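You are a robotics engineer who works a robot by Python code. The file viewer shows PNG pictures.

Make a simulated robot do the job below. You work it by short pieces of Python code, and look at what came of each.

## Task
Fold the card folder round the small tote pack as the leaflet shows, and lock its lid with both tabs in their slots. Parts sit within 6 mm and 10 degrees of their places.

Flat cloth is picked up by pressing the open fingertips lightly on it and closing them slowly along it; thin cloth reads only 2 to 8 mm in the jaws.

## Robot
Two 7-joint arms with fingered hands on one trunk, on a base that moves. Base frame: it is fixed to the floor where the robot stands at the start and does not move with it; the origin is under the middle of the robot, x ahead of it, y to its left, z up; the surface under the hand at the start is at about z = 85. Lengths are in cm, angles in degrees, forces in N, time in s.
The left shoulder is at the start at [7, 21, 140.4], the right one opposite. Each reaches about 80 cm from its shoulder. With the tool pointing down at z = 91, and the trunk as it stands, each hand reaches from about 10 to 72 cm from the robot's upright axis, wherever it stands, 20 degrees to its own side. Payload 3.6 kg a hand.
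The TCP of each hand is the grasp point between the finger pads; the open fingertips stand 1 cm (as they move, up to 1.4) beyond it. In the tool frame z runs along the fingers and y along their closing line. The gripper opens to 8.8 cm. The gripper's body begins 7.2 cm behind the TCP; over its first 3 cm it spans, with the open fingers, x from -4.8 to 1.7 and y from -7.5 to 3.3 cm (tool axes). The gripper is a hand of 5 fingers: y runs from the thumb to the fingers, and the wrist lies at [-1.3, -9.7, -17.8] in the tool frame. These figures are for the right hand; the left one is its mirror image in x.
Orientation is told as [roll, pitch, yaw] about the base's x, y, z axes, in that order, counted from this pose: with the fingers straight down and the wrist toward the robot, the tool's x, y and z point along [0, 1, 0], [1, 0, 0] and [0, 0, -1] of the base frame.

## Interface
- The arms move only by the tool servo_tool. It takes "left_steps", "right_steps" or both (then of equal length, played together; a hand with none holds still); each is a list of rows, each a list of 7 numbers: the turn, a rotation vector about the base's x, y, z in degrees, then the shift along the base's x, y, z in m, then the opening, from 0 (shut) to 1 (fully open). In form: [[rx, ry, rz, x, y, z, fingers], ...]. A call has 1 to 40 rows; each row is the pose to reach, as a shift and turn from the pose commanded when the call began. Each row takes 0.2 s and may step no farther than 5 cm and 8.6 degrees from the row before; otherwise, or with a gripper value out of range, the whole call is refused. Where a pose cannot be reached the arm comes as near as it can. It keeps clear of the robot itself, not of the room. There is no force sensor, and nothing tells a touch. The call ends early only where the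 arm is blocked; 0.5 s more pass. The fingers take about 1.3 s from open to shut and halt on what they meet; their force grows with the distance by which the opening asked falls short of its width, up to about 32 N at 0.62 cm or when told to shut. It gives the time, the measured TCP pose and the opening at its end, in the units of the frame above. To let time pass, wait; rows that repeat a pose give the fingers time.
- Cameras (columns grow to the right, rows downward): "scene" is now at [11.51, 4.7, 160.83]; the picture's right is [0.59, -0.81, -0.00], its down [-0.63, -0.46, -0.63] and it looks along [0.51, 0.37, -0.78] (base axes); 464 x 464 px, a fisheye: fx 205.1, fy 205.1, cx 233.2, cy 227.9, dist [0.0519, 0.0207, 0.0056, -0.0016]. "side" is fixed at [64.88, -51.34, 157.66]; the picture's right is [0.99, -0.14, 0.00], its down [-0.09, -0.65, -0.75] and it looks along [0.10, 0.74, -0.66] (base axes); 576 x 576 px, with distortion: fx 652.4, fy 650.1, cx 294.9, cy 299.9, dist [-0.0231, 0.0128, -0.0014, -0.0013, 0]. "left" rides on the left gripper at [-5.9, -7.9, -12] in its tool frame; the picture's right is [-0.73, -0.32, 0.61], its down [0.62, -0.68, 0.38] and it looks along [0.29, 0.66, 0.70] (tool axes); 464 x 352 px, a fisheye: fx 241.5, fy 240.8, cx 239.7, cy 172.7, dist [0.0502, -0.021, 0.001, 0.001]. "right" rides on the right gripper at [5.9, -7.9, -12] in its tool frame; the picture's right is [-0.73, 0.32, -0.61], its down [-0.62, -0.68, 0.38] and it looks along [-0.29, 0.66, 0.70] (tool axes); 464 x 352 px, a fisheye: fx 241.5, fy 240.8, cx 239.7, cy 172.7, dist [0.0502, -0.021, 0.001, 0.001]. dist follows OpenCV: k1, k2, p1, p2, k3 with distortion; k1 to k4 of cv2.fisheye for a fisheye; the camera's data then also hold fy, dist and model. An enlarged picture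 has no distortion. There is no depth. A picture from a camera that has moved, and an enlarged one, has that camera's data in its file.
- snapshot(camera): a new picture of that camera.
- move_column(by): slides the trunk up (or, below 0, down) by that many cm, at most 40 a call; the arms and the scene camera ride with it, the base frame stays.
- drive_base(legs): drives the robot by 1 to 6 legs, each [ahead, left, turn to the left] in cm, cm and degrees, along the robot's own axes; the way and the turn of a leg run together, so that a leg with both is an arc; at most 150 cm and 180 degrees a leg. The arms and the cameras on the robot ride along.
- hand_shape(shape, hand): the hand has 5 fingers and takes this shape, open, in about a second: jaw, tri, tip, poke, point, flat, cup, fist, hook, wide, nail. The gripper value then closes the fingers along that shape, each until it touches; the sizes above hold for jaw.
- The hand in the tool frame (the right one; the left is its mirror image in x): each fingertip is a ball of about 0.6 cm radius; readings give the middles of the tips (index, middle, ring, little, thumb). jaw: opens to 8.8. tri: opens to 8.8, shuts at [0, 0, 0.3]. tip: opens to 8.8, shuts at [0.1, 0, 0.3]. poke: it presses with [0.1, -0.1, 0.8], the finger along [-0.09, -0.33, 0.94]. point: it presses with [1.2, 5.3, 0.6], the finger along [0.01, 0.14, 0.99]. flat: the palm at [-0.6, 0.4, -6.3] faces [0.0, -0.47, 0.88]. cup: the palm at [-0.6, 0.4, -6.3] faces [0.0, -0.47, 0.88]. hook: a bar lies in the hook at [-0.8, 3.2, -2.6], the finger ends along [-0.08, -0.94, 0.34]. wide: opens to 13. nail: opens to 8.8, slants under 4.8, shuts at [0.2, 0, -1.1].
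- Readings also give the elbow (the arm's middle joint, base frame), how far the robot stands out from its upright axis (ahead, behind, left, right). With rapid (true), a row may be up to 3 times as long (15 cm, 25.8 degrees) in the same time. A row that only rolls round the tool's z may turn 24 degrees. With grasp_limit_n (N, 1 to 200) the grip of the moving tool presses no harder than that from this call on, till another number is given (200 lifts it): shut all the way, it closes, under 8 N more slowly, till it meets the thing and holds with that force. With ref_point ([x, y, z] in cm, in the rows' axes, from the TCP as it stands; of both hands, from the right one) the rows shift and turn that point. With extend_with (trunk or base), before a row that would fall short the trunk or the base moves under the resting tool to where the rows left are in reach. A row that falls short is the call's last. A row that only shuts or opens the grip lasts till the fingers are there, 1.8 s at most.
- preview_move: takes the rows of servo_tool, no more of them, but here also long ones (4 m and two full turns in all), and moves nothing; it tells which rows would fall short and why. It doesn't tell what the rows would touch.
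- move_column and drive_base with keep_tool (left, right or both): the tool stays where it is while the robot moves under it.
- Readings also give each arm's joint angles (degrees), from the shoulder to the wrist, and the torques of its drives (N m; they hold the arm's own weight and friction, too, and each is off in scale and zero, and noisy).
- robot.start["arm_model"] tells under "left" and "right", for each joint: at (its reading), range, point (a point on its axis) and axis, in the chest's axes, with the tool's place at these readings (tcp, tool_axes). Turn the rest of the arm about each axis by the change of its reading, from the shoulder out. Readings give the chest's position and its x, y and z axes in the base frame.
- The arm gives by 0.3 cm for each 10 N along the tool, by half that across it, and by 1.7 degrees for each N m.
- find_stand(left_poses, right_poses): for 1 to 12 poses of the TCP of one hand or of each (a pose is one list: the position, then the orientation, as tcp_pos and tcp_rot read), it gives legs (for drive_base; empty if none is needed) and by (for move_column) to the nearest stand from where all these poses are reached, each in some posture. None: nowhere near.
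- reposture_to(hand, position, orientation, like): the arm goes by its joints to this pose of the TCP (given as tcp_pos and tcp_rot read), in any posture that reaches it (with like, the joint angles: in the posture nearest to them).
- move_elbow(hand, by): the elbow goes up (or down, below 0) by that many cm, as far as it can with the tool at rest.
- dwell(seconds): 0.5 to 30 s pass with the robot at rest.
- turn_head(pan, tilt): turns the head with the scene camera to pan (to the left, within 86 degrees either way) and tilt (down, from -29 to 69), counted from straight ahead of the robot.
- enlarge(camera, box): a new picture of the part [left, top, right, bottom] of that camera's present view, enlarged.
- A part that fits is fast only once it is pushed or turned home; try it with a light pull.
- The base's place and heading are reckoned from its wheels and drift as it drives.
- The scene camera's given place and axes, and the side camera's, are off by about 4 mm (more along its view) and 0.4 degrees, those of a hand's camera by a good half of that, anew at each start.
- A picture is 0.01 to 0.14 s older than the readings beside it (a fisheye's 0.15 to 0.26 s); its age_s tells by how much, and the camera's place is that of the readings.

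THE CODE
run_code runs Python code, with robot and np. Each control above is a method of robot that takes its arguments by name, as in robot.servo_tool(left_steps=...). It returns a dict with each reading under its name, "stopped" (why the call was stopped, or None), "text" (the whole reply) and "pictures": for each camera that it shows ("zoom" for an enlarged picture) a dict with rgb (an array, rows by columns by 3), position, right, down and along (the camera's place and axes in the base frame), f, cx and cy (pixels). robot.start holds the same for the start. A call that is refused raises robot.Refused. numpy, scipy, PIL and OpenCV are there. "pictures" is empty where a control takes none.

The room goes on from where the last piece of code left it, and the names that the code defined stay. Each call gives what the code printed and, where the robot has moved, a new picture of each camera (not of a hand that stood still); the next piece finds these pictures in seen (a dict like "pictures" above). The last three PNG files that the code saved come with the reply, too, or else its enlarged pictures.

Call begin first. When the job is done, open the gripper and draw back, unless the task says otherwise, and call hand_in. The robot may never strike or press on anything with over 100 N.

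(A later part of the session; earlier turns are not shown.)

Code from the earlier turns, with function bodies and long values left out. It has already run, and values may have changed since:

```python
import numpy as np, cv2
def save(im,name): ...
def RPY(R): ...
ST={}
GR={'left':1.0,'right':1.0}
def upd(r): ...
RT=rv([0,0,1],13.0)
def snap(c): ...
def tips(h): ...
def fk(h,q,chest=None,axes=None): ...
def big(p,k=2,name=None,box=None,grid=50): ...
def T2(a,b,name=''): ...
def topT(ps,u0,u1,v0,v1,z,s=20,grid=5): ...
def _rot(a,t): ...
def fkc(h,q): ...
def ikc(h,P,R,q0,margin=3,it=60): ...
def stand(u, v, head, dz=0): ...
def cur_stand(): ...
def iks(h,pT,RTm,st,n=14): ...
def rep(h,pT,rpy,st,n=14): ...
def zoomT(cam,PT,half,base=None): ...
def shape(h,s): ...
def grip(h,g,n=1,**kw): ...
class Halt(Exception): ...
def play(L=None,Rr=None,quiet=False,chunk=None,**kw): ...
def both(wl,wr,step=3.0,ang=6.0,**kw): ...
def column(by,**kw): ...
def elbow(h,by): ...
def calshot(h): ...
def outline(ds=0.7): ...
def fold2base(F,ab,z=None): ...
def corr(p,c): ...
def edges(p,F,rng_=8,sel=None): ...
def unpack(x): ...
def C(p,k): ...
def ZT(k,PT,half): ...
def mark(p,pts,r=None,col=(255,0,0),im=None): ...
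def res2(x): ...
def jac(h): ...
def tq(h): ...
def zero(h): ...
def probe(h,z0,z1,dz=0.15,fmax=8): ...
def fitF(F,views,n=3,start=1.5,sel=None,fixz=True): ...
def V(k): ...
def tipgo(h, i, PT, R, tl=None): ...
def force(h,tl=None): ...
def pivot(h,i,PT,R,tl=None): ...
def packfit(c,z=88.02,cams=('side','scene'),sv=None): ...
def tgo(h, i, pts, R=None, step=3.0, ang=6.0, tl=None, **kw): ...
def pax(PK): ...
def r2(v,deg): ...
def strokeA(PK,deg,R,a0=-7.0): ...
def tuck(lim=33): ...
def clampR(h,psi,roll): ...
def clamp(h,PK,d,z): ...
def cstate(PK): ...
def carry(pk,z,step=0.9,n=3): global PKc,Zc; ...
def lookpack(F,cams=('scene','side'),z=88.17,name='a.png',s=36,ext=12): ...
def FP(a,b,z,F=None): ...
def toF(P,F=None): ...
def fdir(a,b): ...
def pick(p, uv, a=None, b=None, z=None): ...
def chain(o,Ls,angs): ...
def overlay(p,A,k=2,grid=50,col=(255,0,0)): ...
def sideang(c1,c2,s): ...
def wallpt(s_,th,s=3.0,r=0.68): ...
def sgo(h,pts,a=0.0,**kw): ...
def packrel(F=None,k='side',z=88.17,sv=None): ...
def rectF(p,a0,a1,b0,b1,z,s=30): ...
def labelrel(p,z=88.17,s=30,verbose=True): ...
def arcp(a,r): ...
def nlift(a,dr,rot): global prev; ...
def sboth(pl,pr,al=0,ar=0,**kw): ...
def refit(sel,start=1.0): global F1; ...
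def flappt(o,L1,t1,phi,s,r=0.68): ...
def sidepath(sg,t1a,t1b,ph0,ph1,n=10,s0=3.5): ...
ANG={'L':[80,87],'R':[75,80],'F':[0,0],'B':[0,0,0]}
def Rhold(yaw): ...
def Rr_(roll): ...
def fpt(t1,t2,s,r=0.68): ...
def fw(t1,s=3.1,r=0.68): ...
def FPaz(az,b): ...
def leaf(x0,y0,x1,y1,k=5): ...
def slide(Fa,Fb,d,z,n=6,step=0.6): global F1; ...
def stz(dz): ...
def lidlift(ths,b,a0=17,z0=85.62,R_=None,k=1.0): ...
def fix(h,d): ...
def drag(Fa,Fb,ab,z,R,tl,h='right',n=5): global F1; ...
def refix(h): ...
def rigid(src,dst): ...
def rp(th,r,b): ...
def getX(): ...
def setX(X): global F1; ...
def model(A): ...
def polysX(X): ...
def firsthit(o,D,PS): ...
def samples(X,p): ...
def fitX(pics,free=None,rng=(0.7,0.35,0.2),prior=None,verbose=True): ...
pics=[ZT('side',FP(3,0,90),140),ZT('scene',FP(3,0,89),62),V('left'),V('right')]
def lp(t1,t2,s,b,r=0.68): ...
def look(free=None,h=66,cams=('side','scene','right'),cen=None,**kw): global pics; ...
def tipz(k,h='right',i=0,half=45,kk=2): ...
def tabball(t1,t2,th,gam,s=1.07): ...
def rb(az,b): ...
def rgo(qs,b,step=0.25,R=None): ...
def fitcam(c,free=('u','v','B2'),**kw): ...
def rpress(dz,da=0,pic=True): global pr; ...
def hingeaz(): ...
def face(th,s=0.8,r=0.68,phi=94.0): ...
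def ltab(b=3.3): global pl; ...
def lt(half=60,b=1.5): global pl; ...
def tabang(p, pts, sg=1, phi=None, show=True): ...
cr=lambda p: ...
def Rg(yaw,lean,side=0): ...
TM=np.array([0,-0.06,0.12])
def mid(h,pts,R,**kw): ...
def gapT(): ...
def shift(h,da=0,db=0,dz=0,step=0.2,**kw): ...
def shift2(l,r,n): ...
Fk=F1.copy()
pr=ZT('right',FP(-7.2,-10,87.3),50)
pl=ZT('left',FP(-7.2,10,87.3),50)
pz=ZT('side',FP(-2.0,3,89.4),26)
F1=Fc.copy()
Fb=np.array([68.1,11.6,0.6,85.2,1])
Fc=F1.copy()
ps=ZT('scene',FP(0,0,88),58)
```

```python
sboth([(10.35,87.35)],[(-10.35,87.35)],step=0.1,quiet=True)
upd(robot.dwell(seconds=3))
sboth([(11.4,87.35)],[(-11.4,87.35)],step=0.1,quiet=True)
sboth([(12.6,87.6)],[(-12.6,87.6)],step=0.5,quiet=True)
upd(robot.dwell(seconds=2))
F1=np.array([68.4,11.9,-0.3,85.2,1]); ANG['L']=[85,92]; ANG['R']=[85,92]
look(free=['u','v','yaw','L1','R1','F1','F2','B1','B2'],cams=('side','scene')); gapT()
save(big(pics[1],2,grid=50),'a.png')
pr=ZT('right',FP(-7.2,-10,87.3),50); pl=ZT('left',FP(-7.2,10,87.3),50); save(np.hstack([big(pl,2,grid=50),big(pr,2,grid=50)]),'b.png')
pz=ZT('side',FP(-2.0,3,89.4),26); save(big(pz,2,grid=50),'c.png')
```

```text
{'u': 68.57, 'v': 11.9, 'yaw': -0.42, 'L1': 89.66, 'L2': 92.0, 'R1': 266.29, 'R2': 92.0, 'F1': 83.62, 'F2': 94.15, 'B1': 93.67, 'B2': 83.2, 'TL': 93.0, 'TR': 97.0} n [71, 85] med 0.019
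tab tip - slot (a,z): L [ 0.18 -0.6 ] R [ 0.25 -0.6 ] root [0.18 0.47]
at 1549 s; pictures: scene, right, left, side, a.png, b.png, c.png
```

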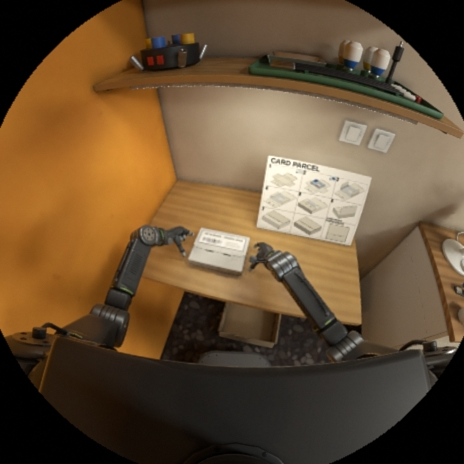

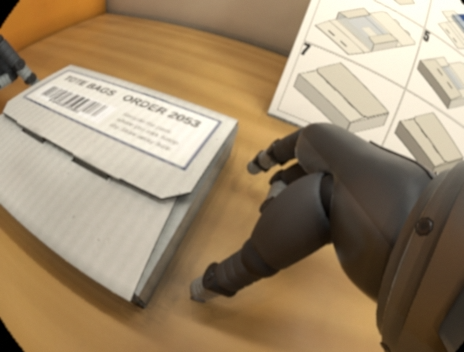

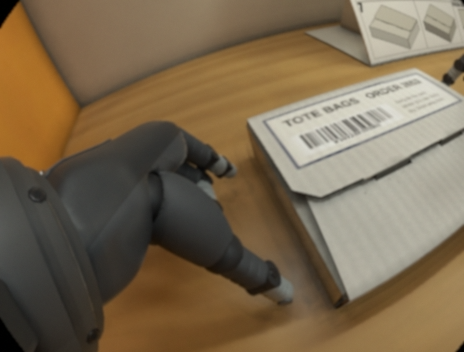

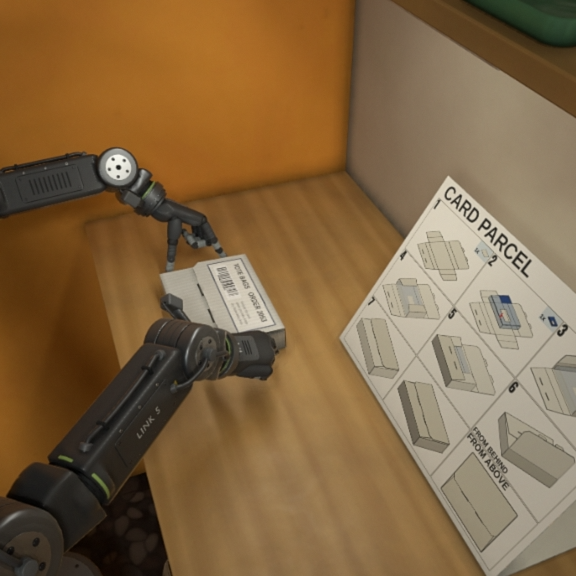

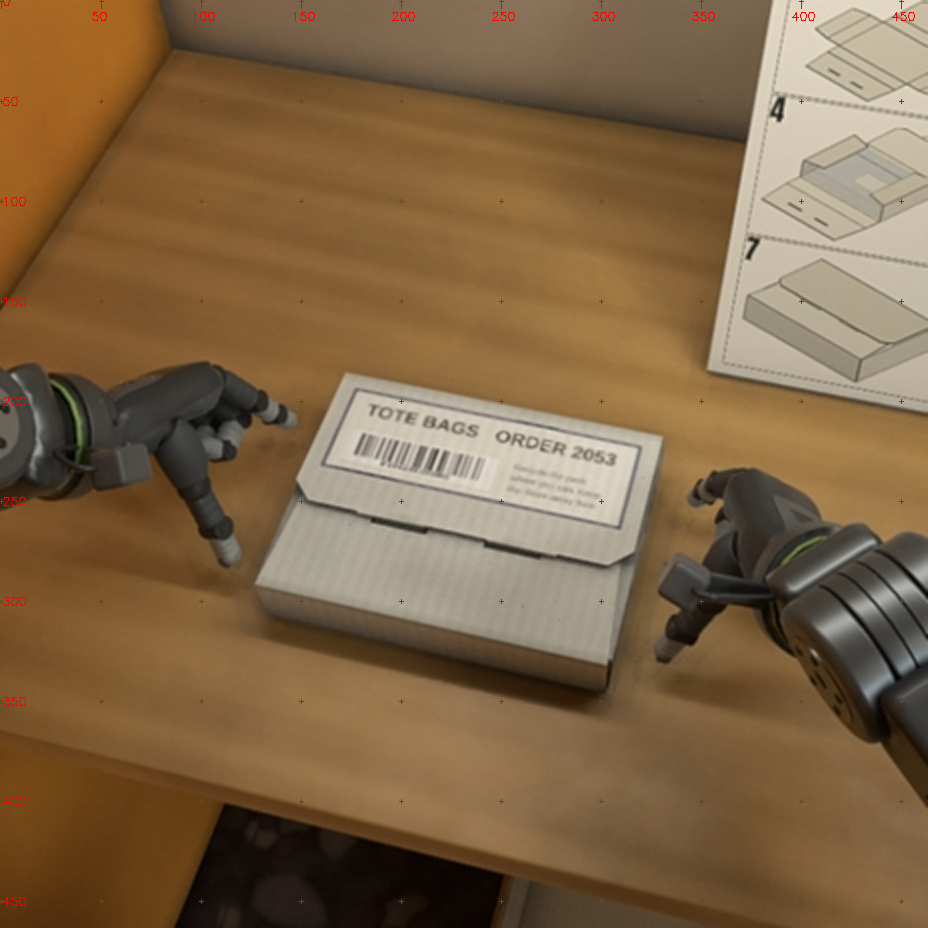

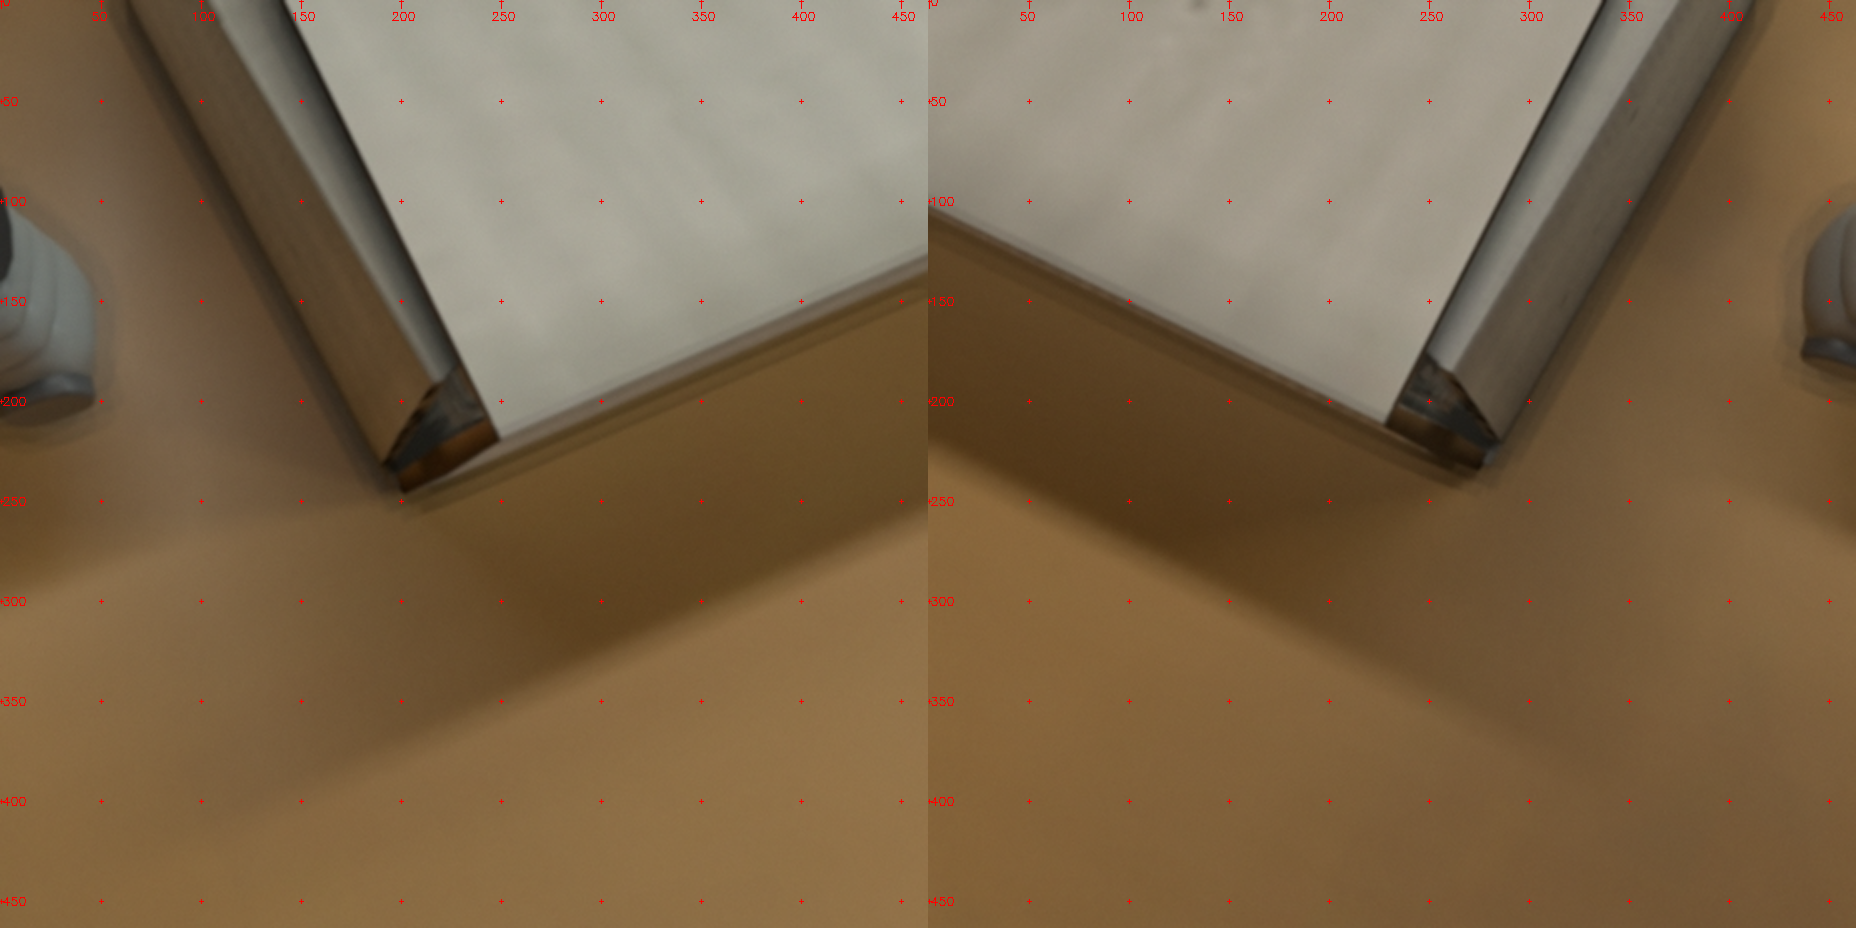

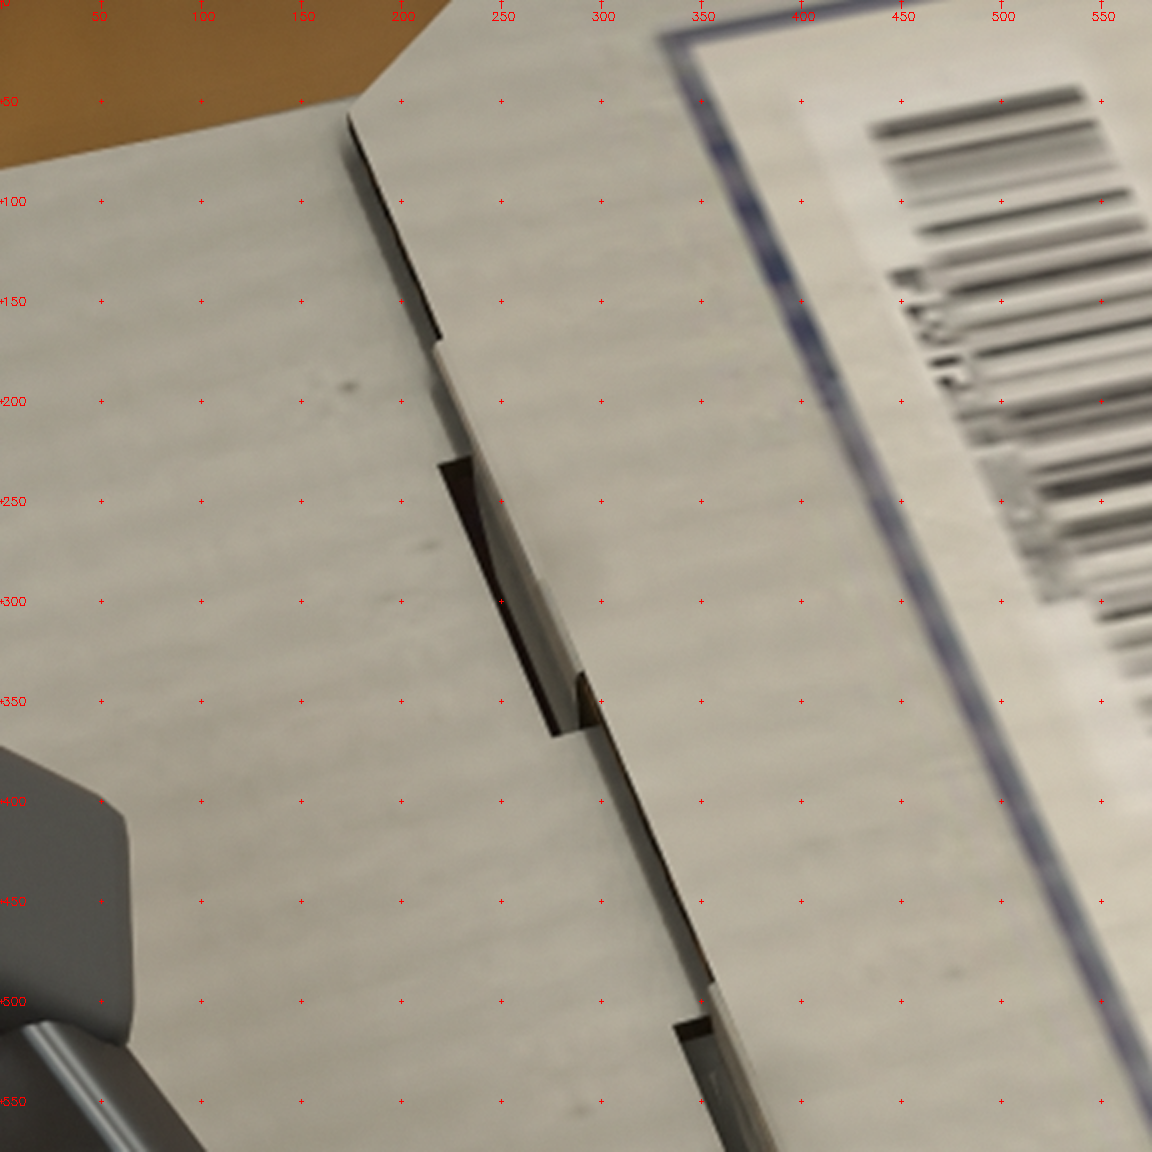

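```python
ANG['L']=[88,92]; ANG['R']=[88,92]
sboth([(13.0,93.5)],[(-13.0,93.5)],step=1.5,quiet=True)
for h in('left','right'): shape(h,'tip')
print(ST['left_finger_gap'],ST['right_finger_gap'],ST['right_fingertips'][0],GR)
RRp=Rg(0,0,-15) if RPY(RT.T@Rg(0,0,-15))[0]>0 else Rg(0,0,15)
print(np.round(RPY(RT.T@RRp),1))
TI=np.array(ST['right_fingertips'][0])
tgo('right',0,[FP(0,-6,94),FP(-0.9,0,92)],RRp,tl=TI,step=2.0)
zero('right')
for z in(90.6,90.3,90.1,89.9,89.75,89.6,89.45):
    tgo('right',0,[FP(-0.9,0,z)],RRp,tl=TI,step=0.2,quiet=True)
    f=force('right',TI); print(z,f,np.round(toF(tips('right')[0]),2))
    if f[2]<-5.5: break
pl=ZT('left',FP(-2.0,3,89.2),60); save(big(pl,2,grid=50),'a.png')
pz=ZT('side',FP(-2.0,3,89.4),26); save(big(pz,2,grid=50),'c.png')
```

```text
8.2 7.69 [0.09, 4.86, 0.24] {'left': 1.0, 'right': 1.0}
[15.   0.  -0.4]
right T [62.74 11.73 92.12] err [-0.07 -0.07 -0.09] 0.4deg gap 7.69 elbowT [ 39.9 -19.8 105. ] q [19.7, -1.1, -50.9, 90.3, -13.2, -75.6, 70.2]
90.6 [ 0.9  0.7 -1. ] [-9.400e-01 -7.000e-02  9.045e+01]
90.3 [ 0.9  0.6 -1.3] [-9.300e-01 -7.000e-02  9.029e+01]
90.1 [ 0.8 -0.5 -1.5] [-0.8  -0.15 90.  ]
89.9 [ 1.9  0.3 -4.7] [-0.79 -0.13 89.84]
89.75 [ 1.3  0.6 -6.5] [-0.77 -0.14 90.12]
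at 1564 s; pictures: scene, right, left, side, a.png, c.png
```

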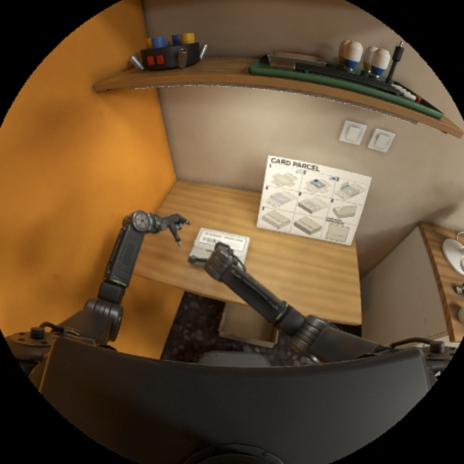

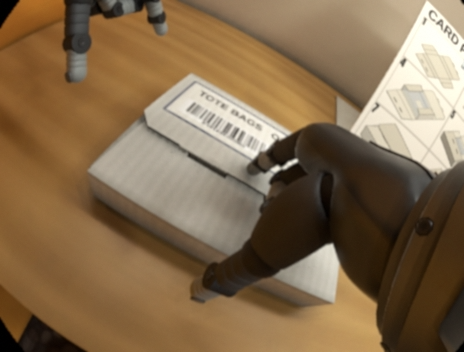

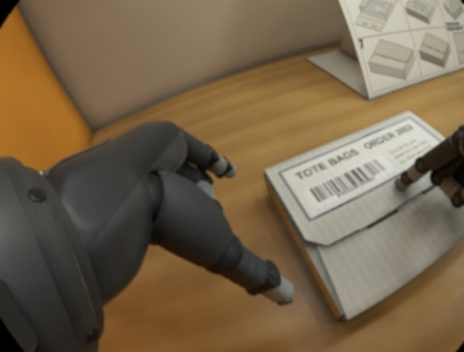

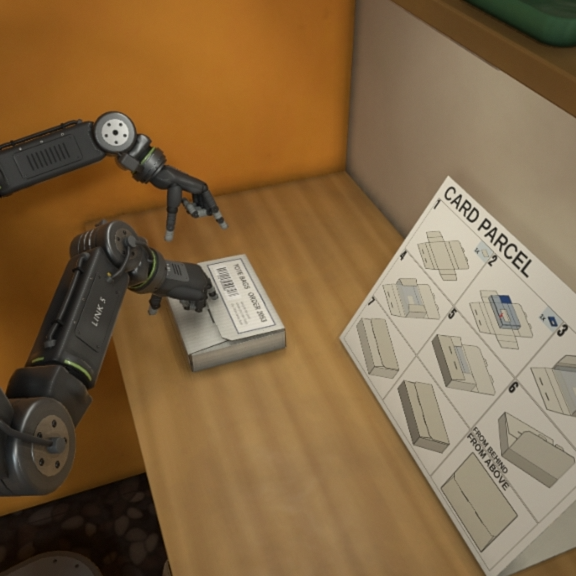

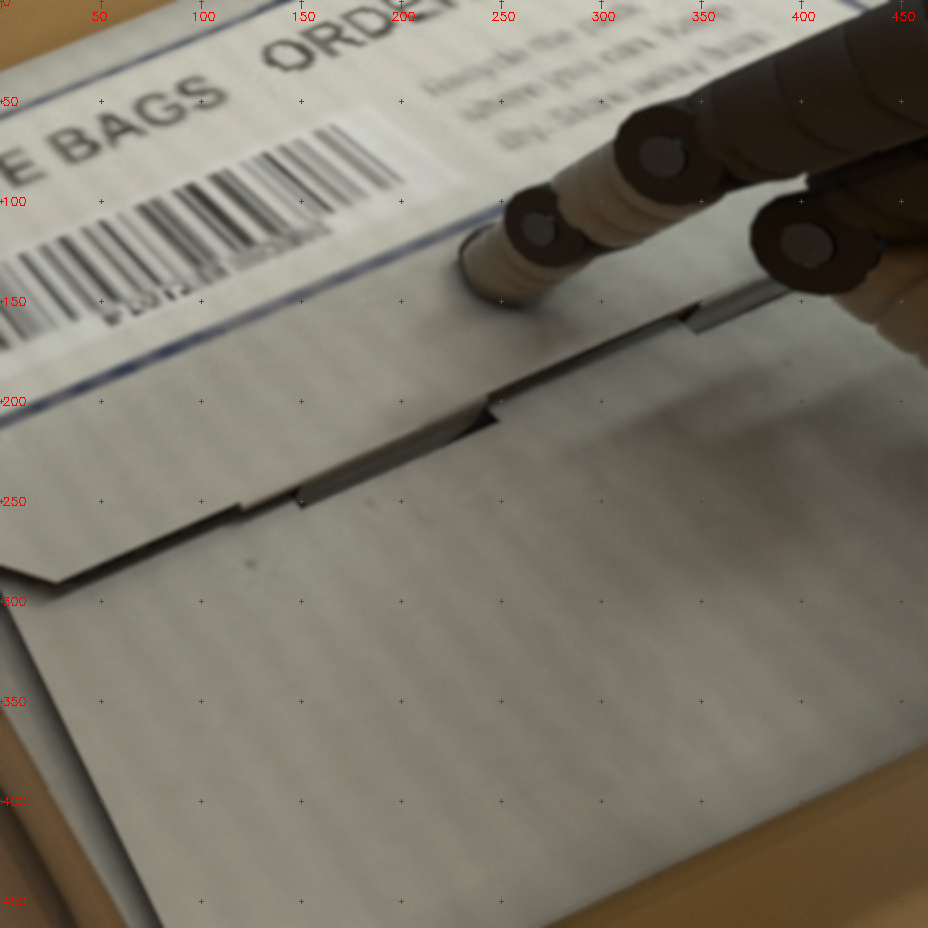

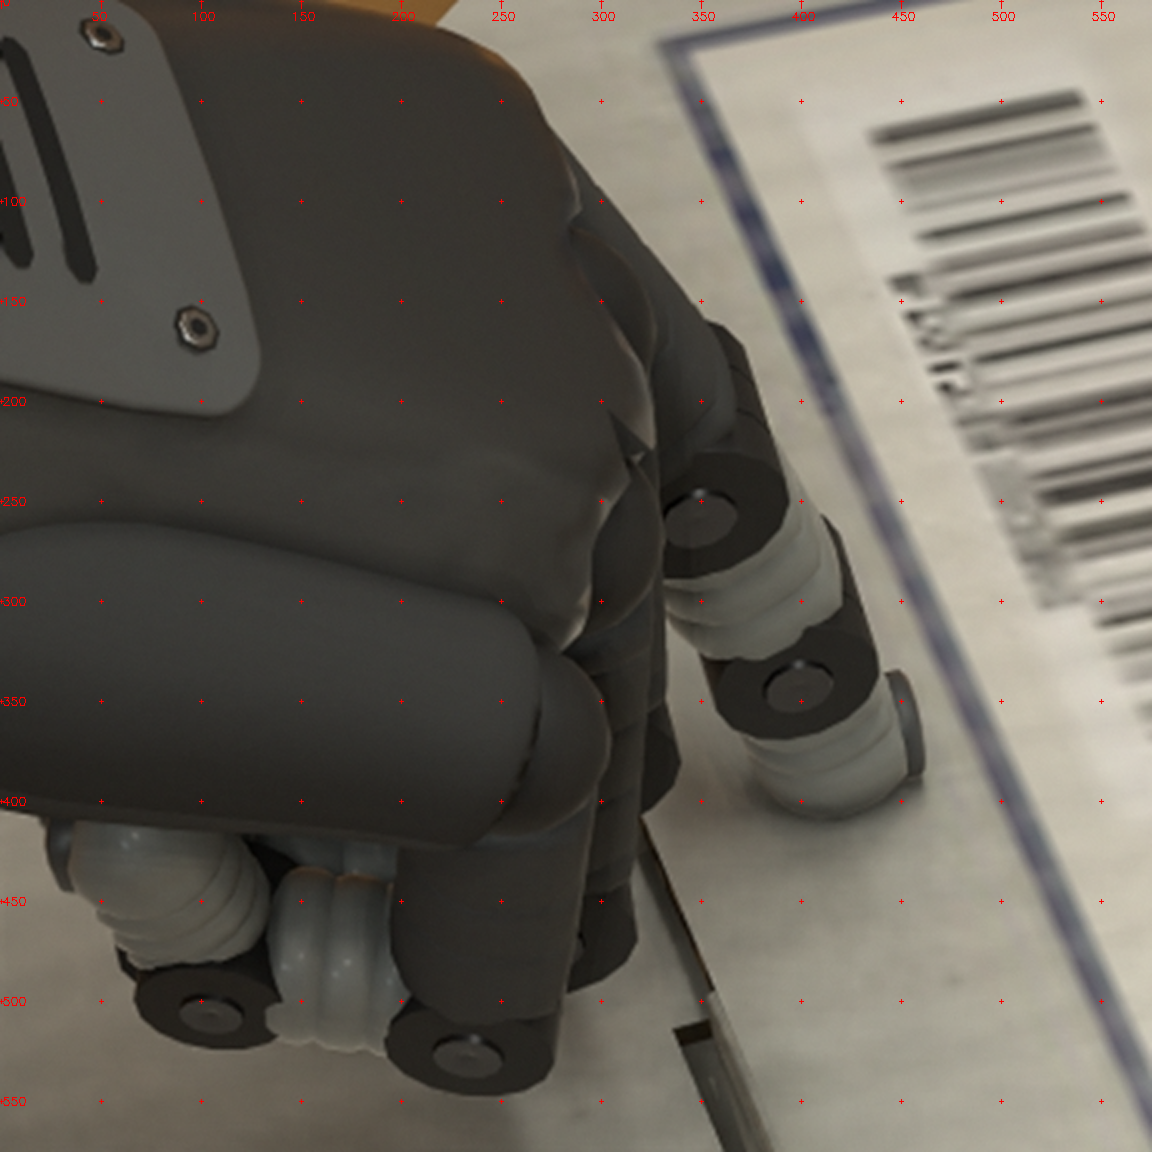

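```python
pa=ZT('side',FP(-3.5,-9.8,88),32); save(big(pa,2,grid=50),'a.png')
pb=ZT('side',FP(3.5,-9.8,88),32); save(big(pb,2,grid=50),'b.png')
pl=ZT('left',FP(0,9.8,88),90); save(big(pl,2,grid=50),'c.png')
```

```text
at 1568 s; pictures: a.png, b.png, c.png
```

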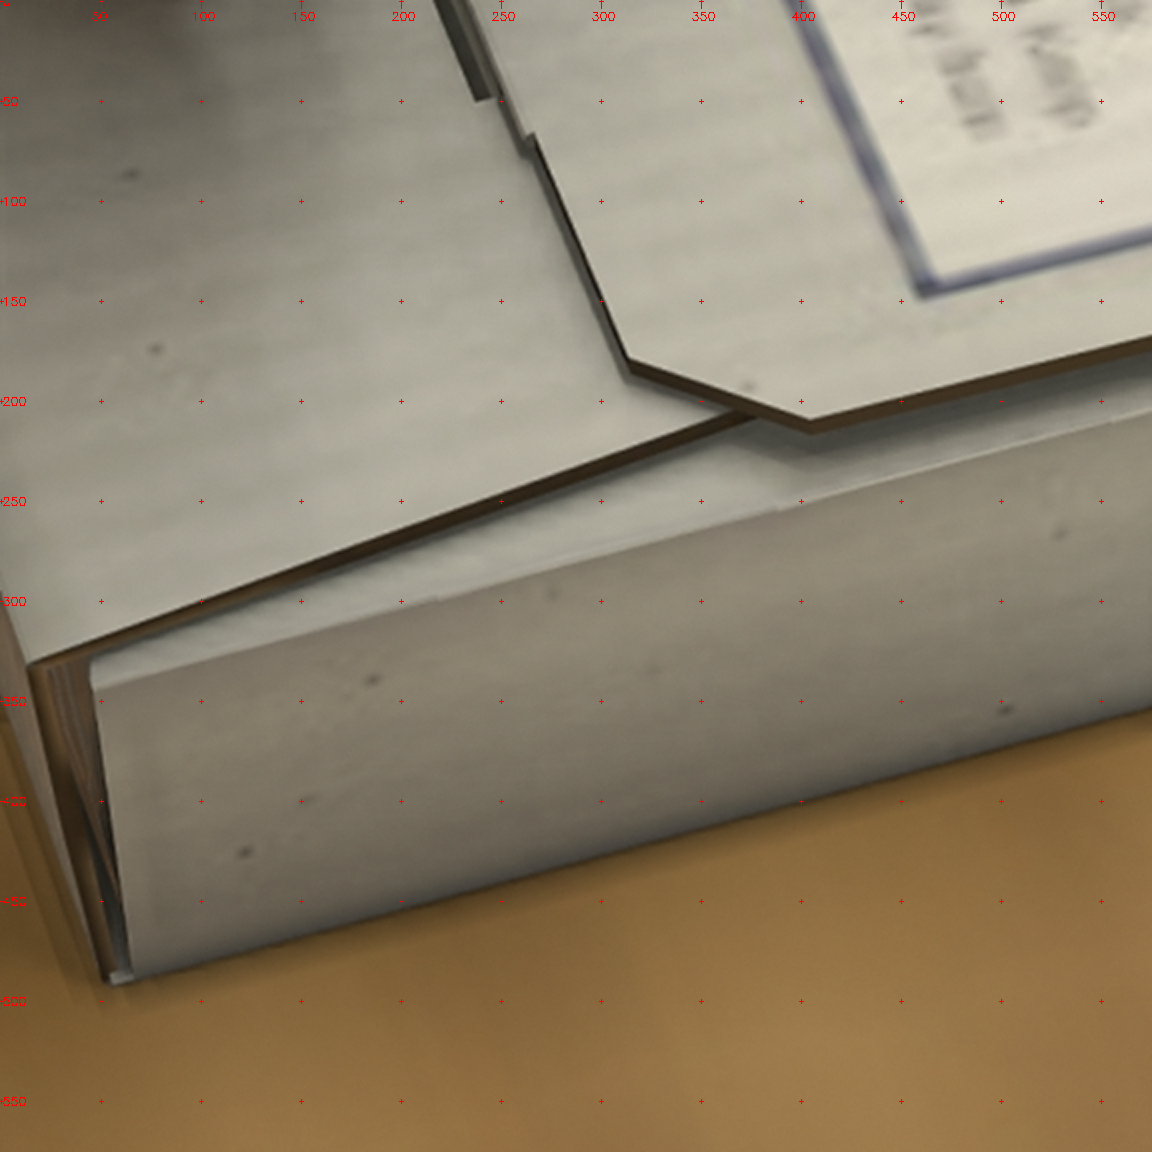

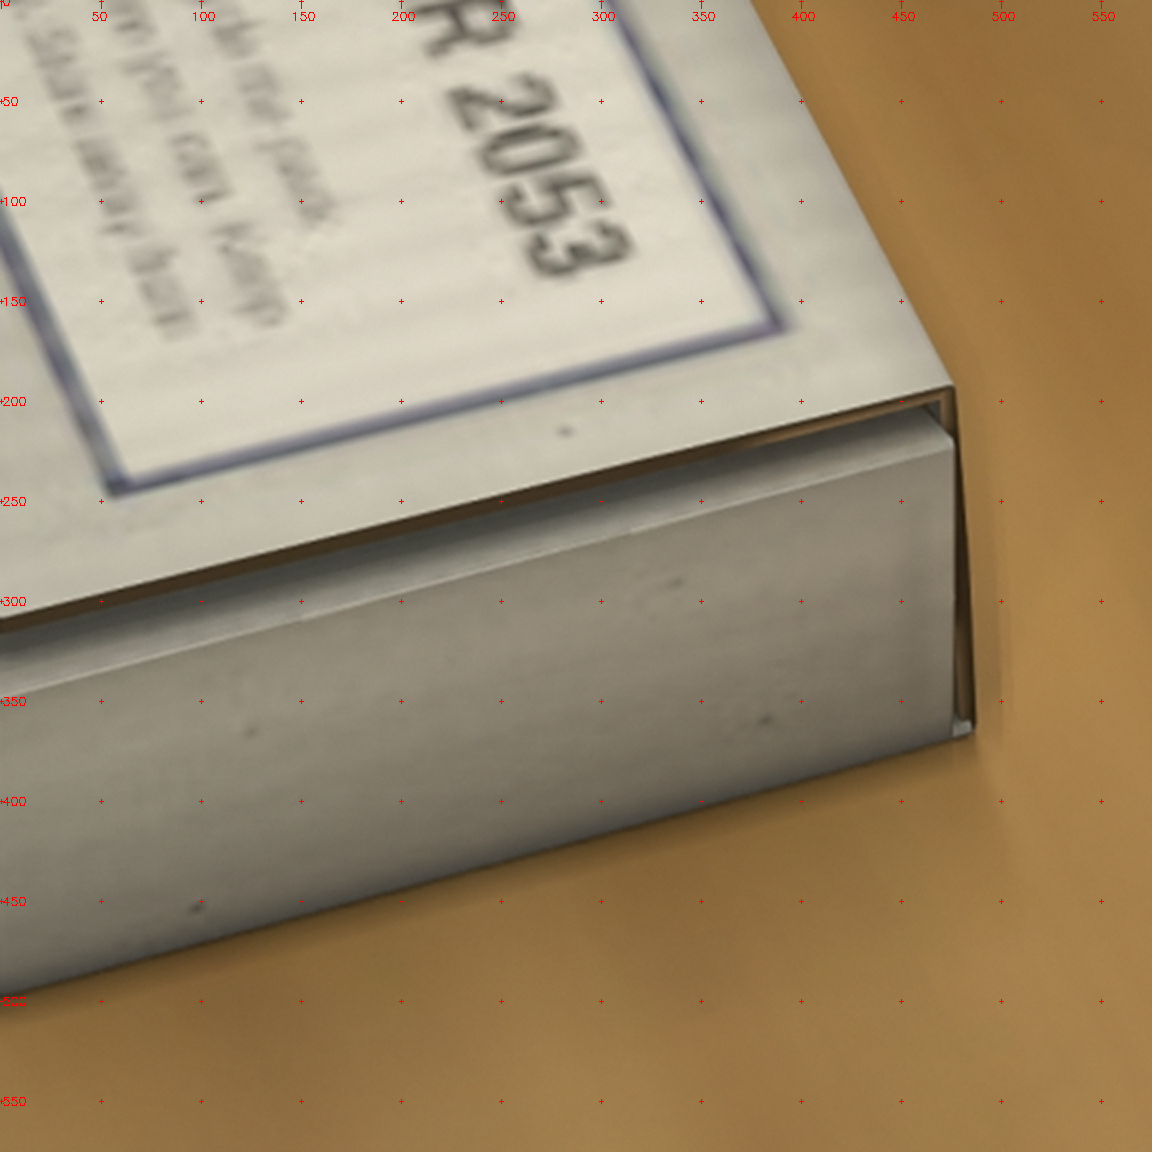

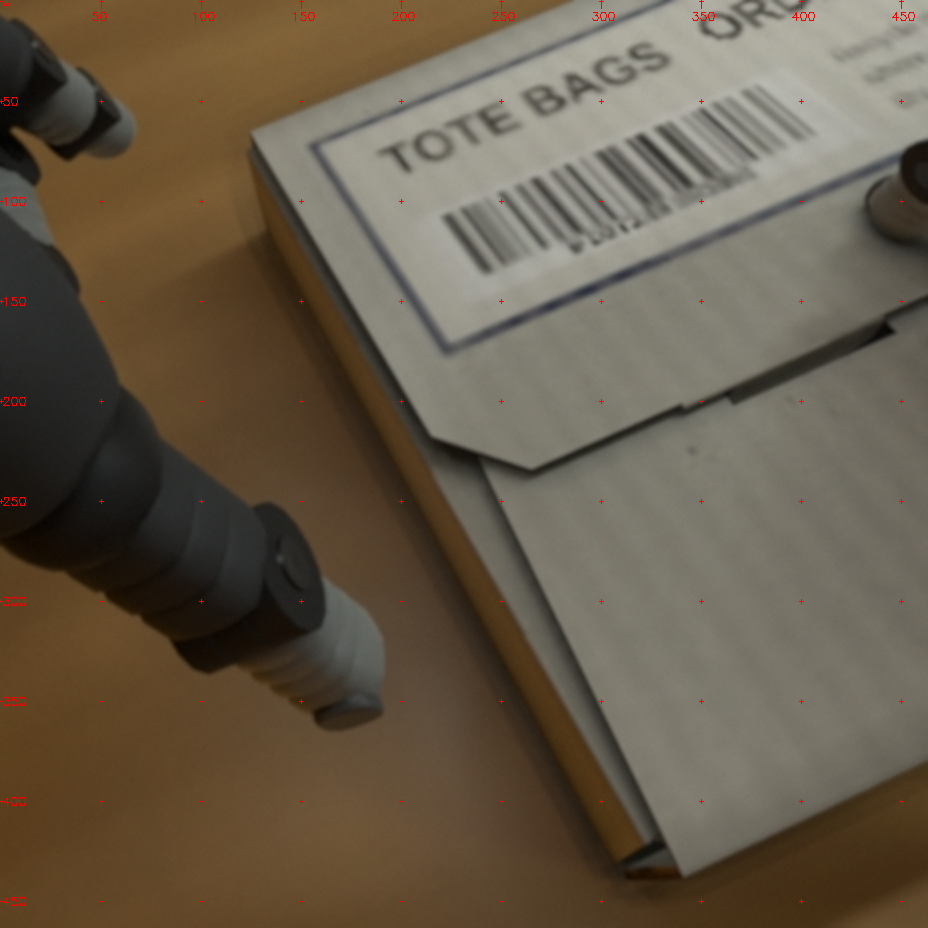

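```python
for n,p,uv,b in [('base FR',pa,(55,491),-9.9),('frontwall top',pa,(14,331),-9.9),('lid corner',pa,(404,210),-9.9),('lid edge',pa,(314,179),-8.7),('slot',pa,(238,50),-4.96),('lid rear',pb,(476,192),-9.9),('base RR',pb,(487,368),-9.9)]:
    print(n,pick(p,uv,b=b))
tgo('right',0,[FP(-0.9,0,90.6)],RRp,tl=TI,step=0.2,quiet=True)
tgo('right',0,[FP(-3,0,93),FP(-9,-3,94)],RRp,tl=TI,step=2.0)
pz=ZT('side',FP(-2.3,2.6,89.1),12); save(big(pz,2,grid=50),'a.png')
pz2=ZT('side',FP(-2.3,-3.8,89.1),12); save(big(pz2,2,grid=50),'b.png')
pr=ZT('right',FP(-2.3,0,89.1),70); save(big(pr,2,grid=50),'c.png')
```

```text
base FR [-7.82 -9.9  85.02]
frontwall top [-8.08 -9.9  88.95]
lid corner [-1.48 -9.9  89.37]
lid edge [-2.67 -8.7  89.4 ]
slot [-2.96 -4.96 89.12]
lid rear [ 6.83 -9.9  89.21]
base RR [ 6.98 -9.9  84.94]
right T [54.74  8.62 94.05] err [ 0.06 -0.24 -0.16] 0.3deg gap 8.06 elbowT [ 30.4 -21.3 102.8] q [0.9, -2.7, -47.2, 109.4, -25.5, -80.6, 61.0]
at 1576 s; pictures: scene, right, side, a.png, b.png, c.png
```

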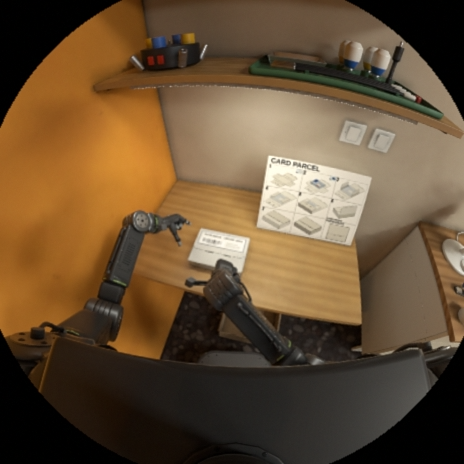

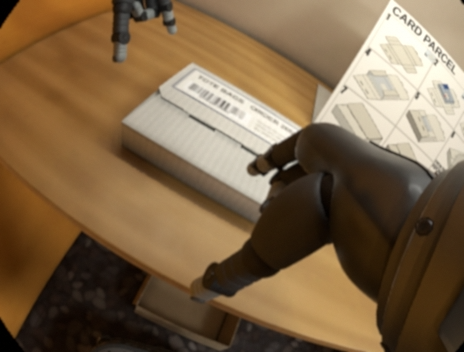

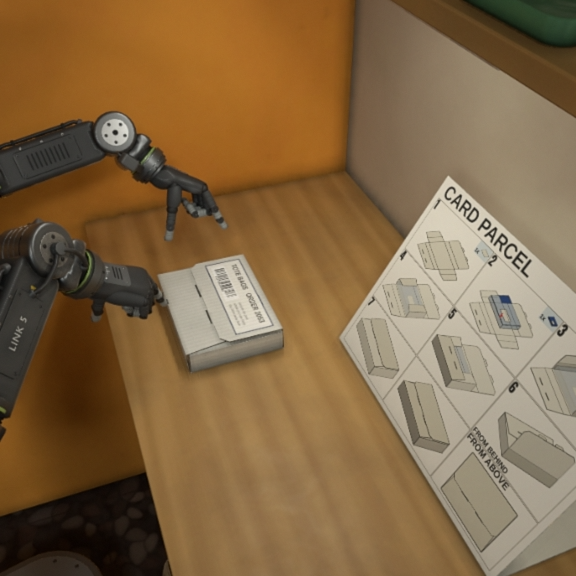

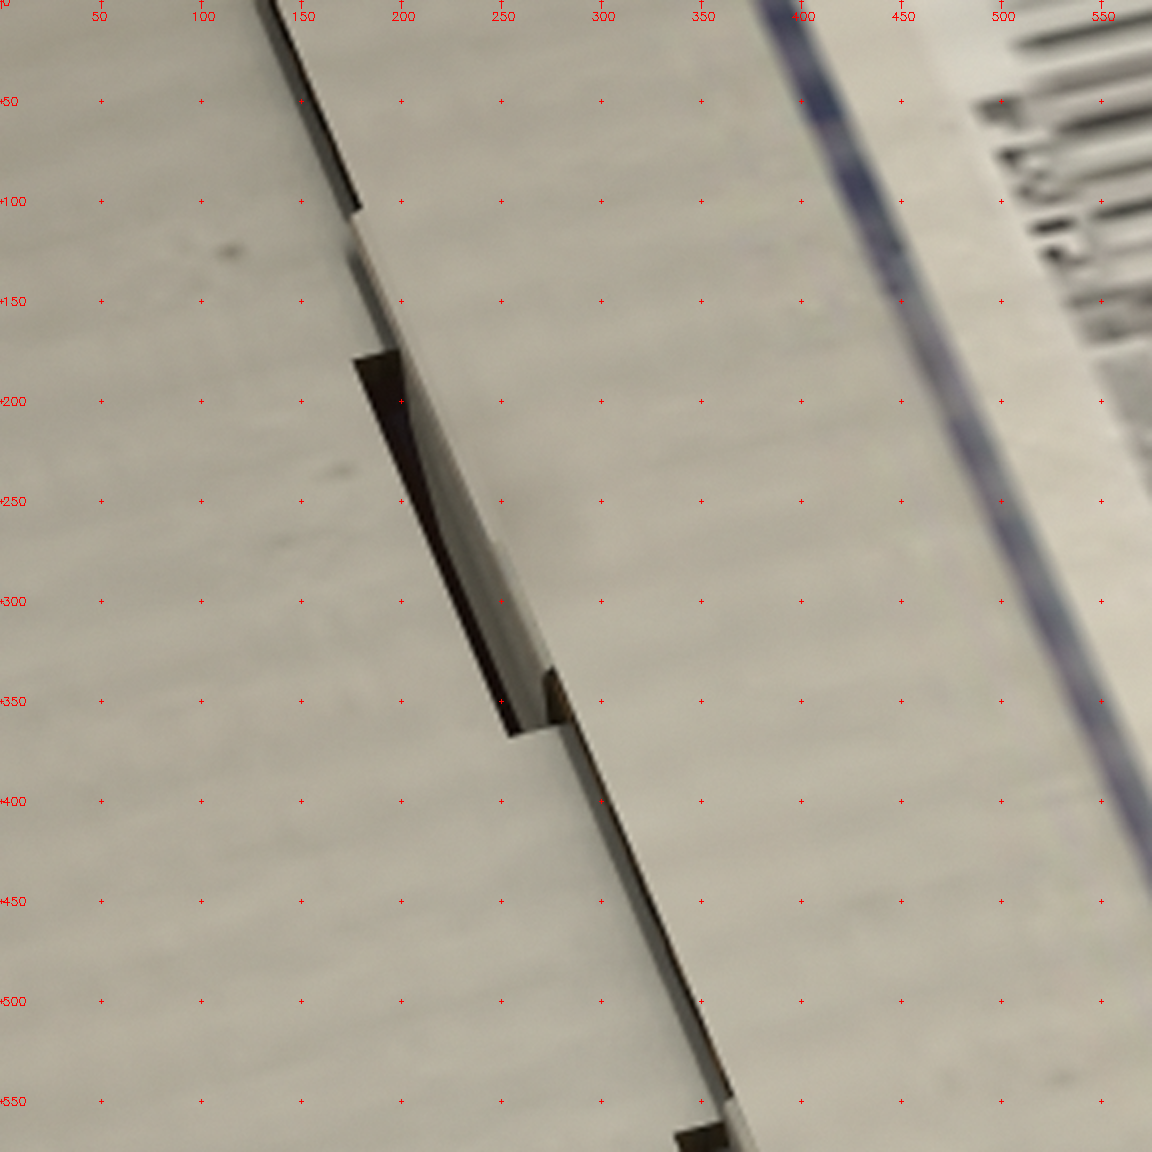

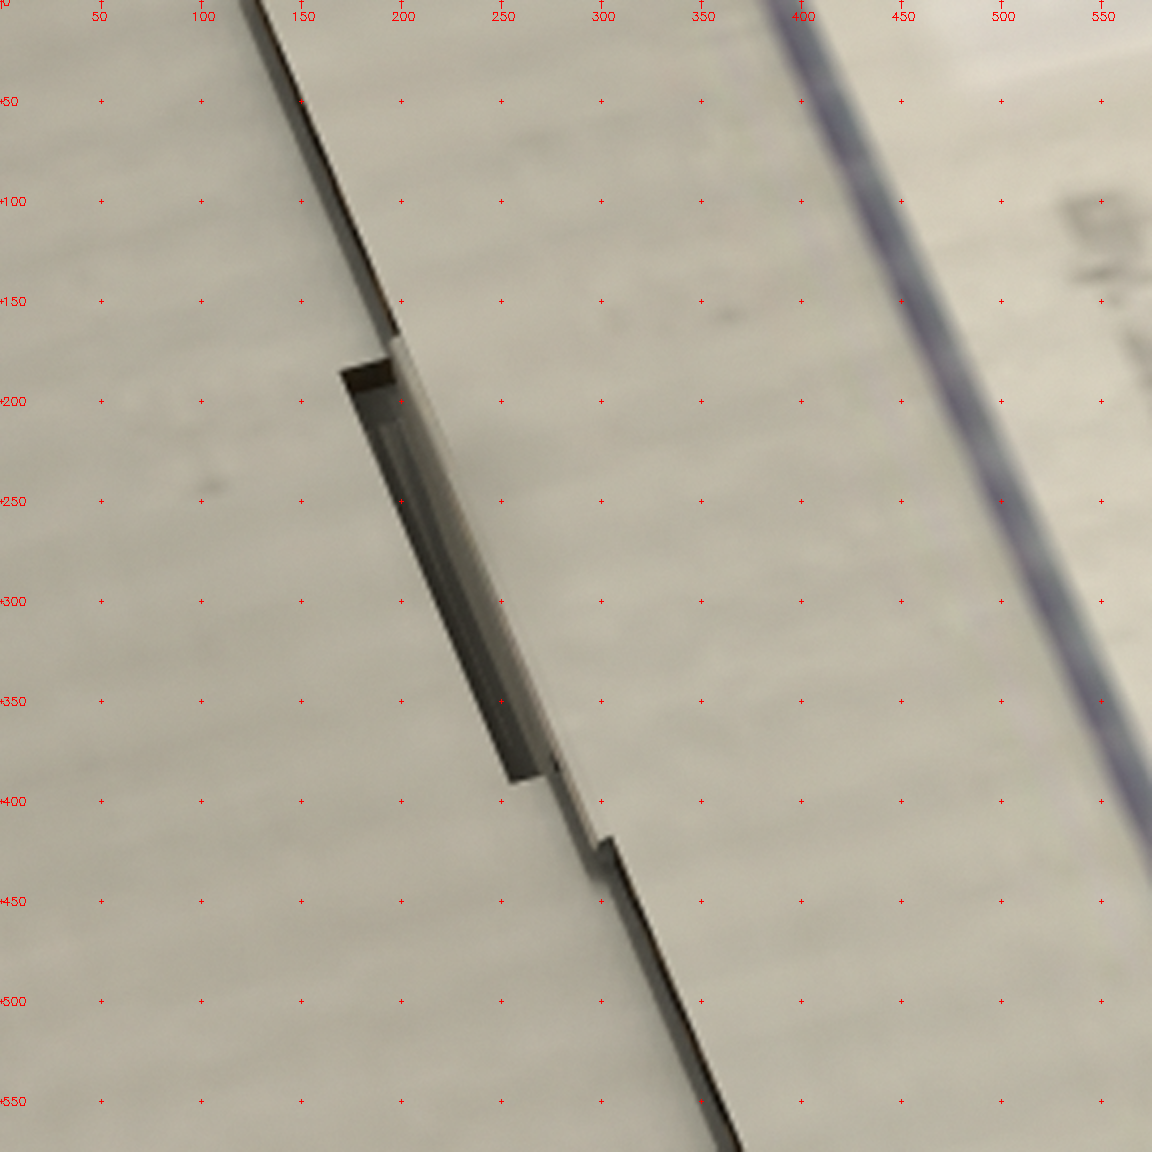

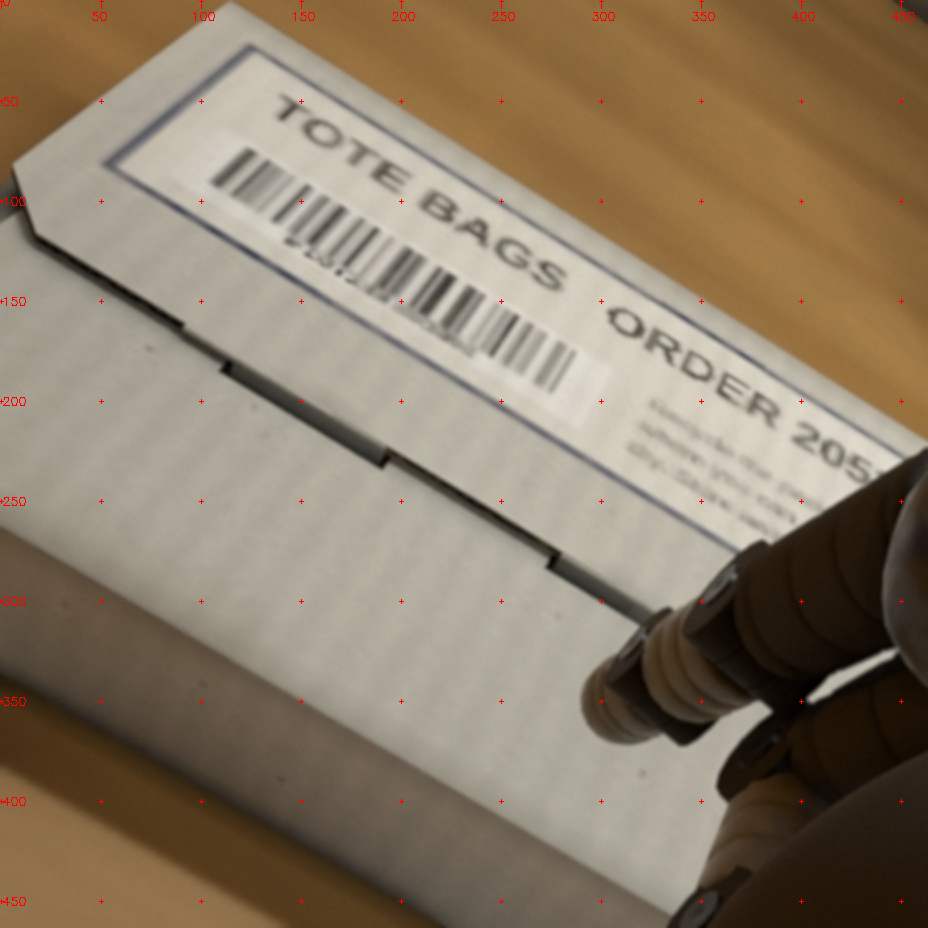

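```python
print('L slot near',pick(pz,(254.5,368),b=1.66),'far',pick(pz,(176,179),b=4.96),'L tab root',pick(pz,(271,338),b=1.81),'lower',pick(pz,(273,362),b=1.81))
print('L tab far side: root',pick(pz,(201,176),b=4.81),'chamfer start',pick(pz,(205,212),b=4.81),'tip',pick(pz,(222,274),b=4.4))
print('R slot',pick(pz2,(255,391),b=-4.96),pick(pz2,(169.5,186),b=-1.66),'lid edge top',pick(pz2,(200,167),b=-1.81))
pa=ZT('side',FP(-3.5,-9.8,88),32); save(big(pa,2,grid=50),'a.png')
pb=ZT('side',FP(3.5,-9.8,88),32); save(big(pb,2,grid=50),'b.png')
```

```text
L slot near [-3.05  1.66 89.09] far [-3.06  4.96 89.09] L tab root [-2.81  1.81 89.31] lower [-2.82  1.81 88.98]
L tab far side: root [-2.81  4.81 89.18] chamfer start [-2.82  4.81 88.67] tip [-2.79  4.4  88.12]
R slot [-3.05 -4.96 89.12] [-3.05 -1.66 89.09] lid edge top [-2.75 -1.81 89.38]
at 1579 s; pictures: a.png, b.png
```

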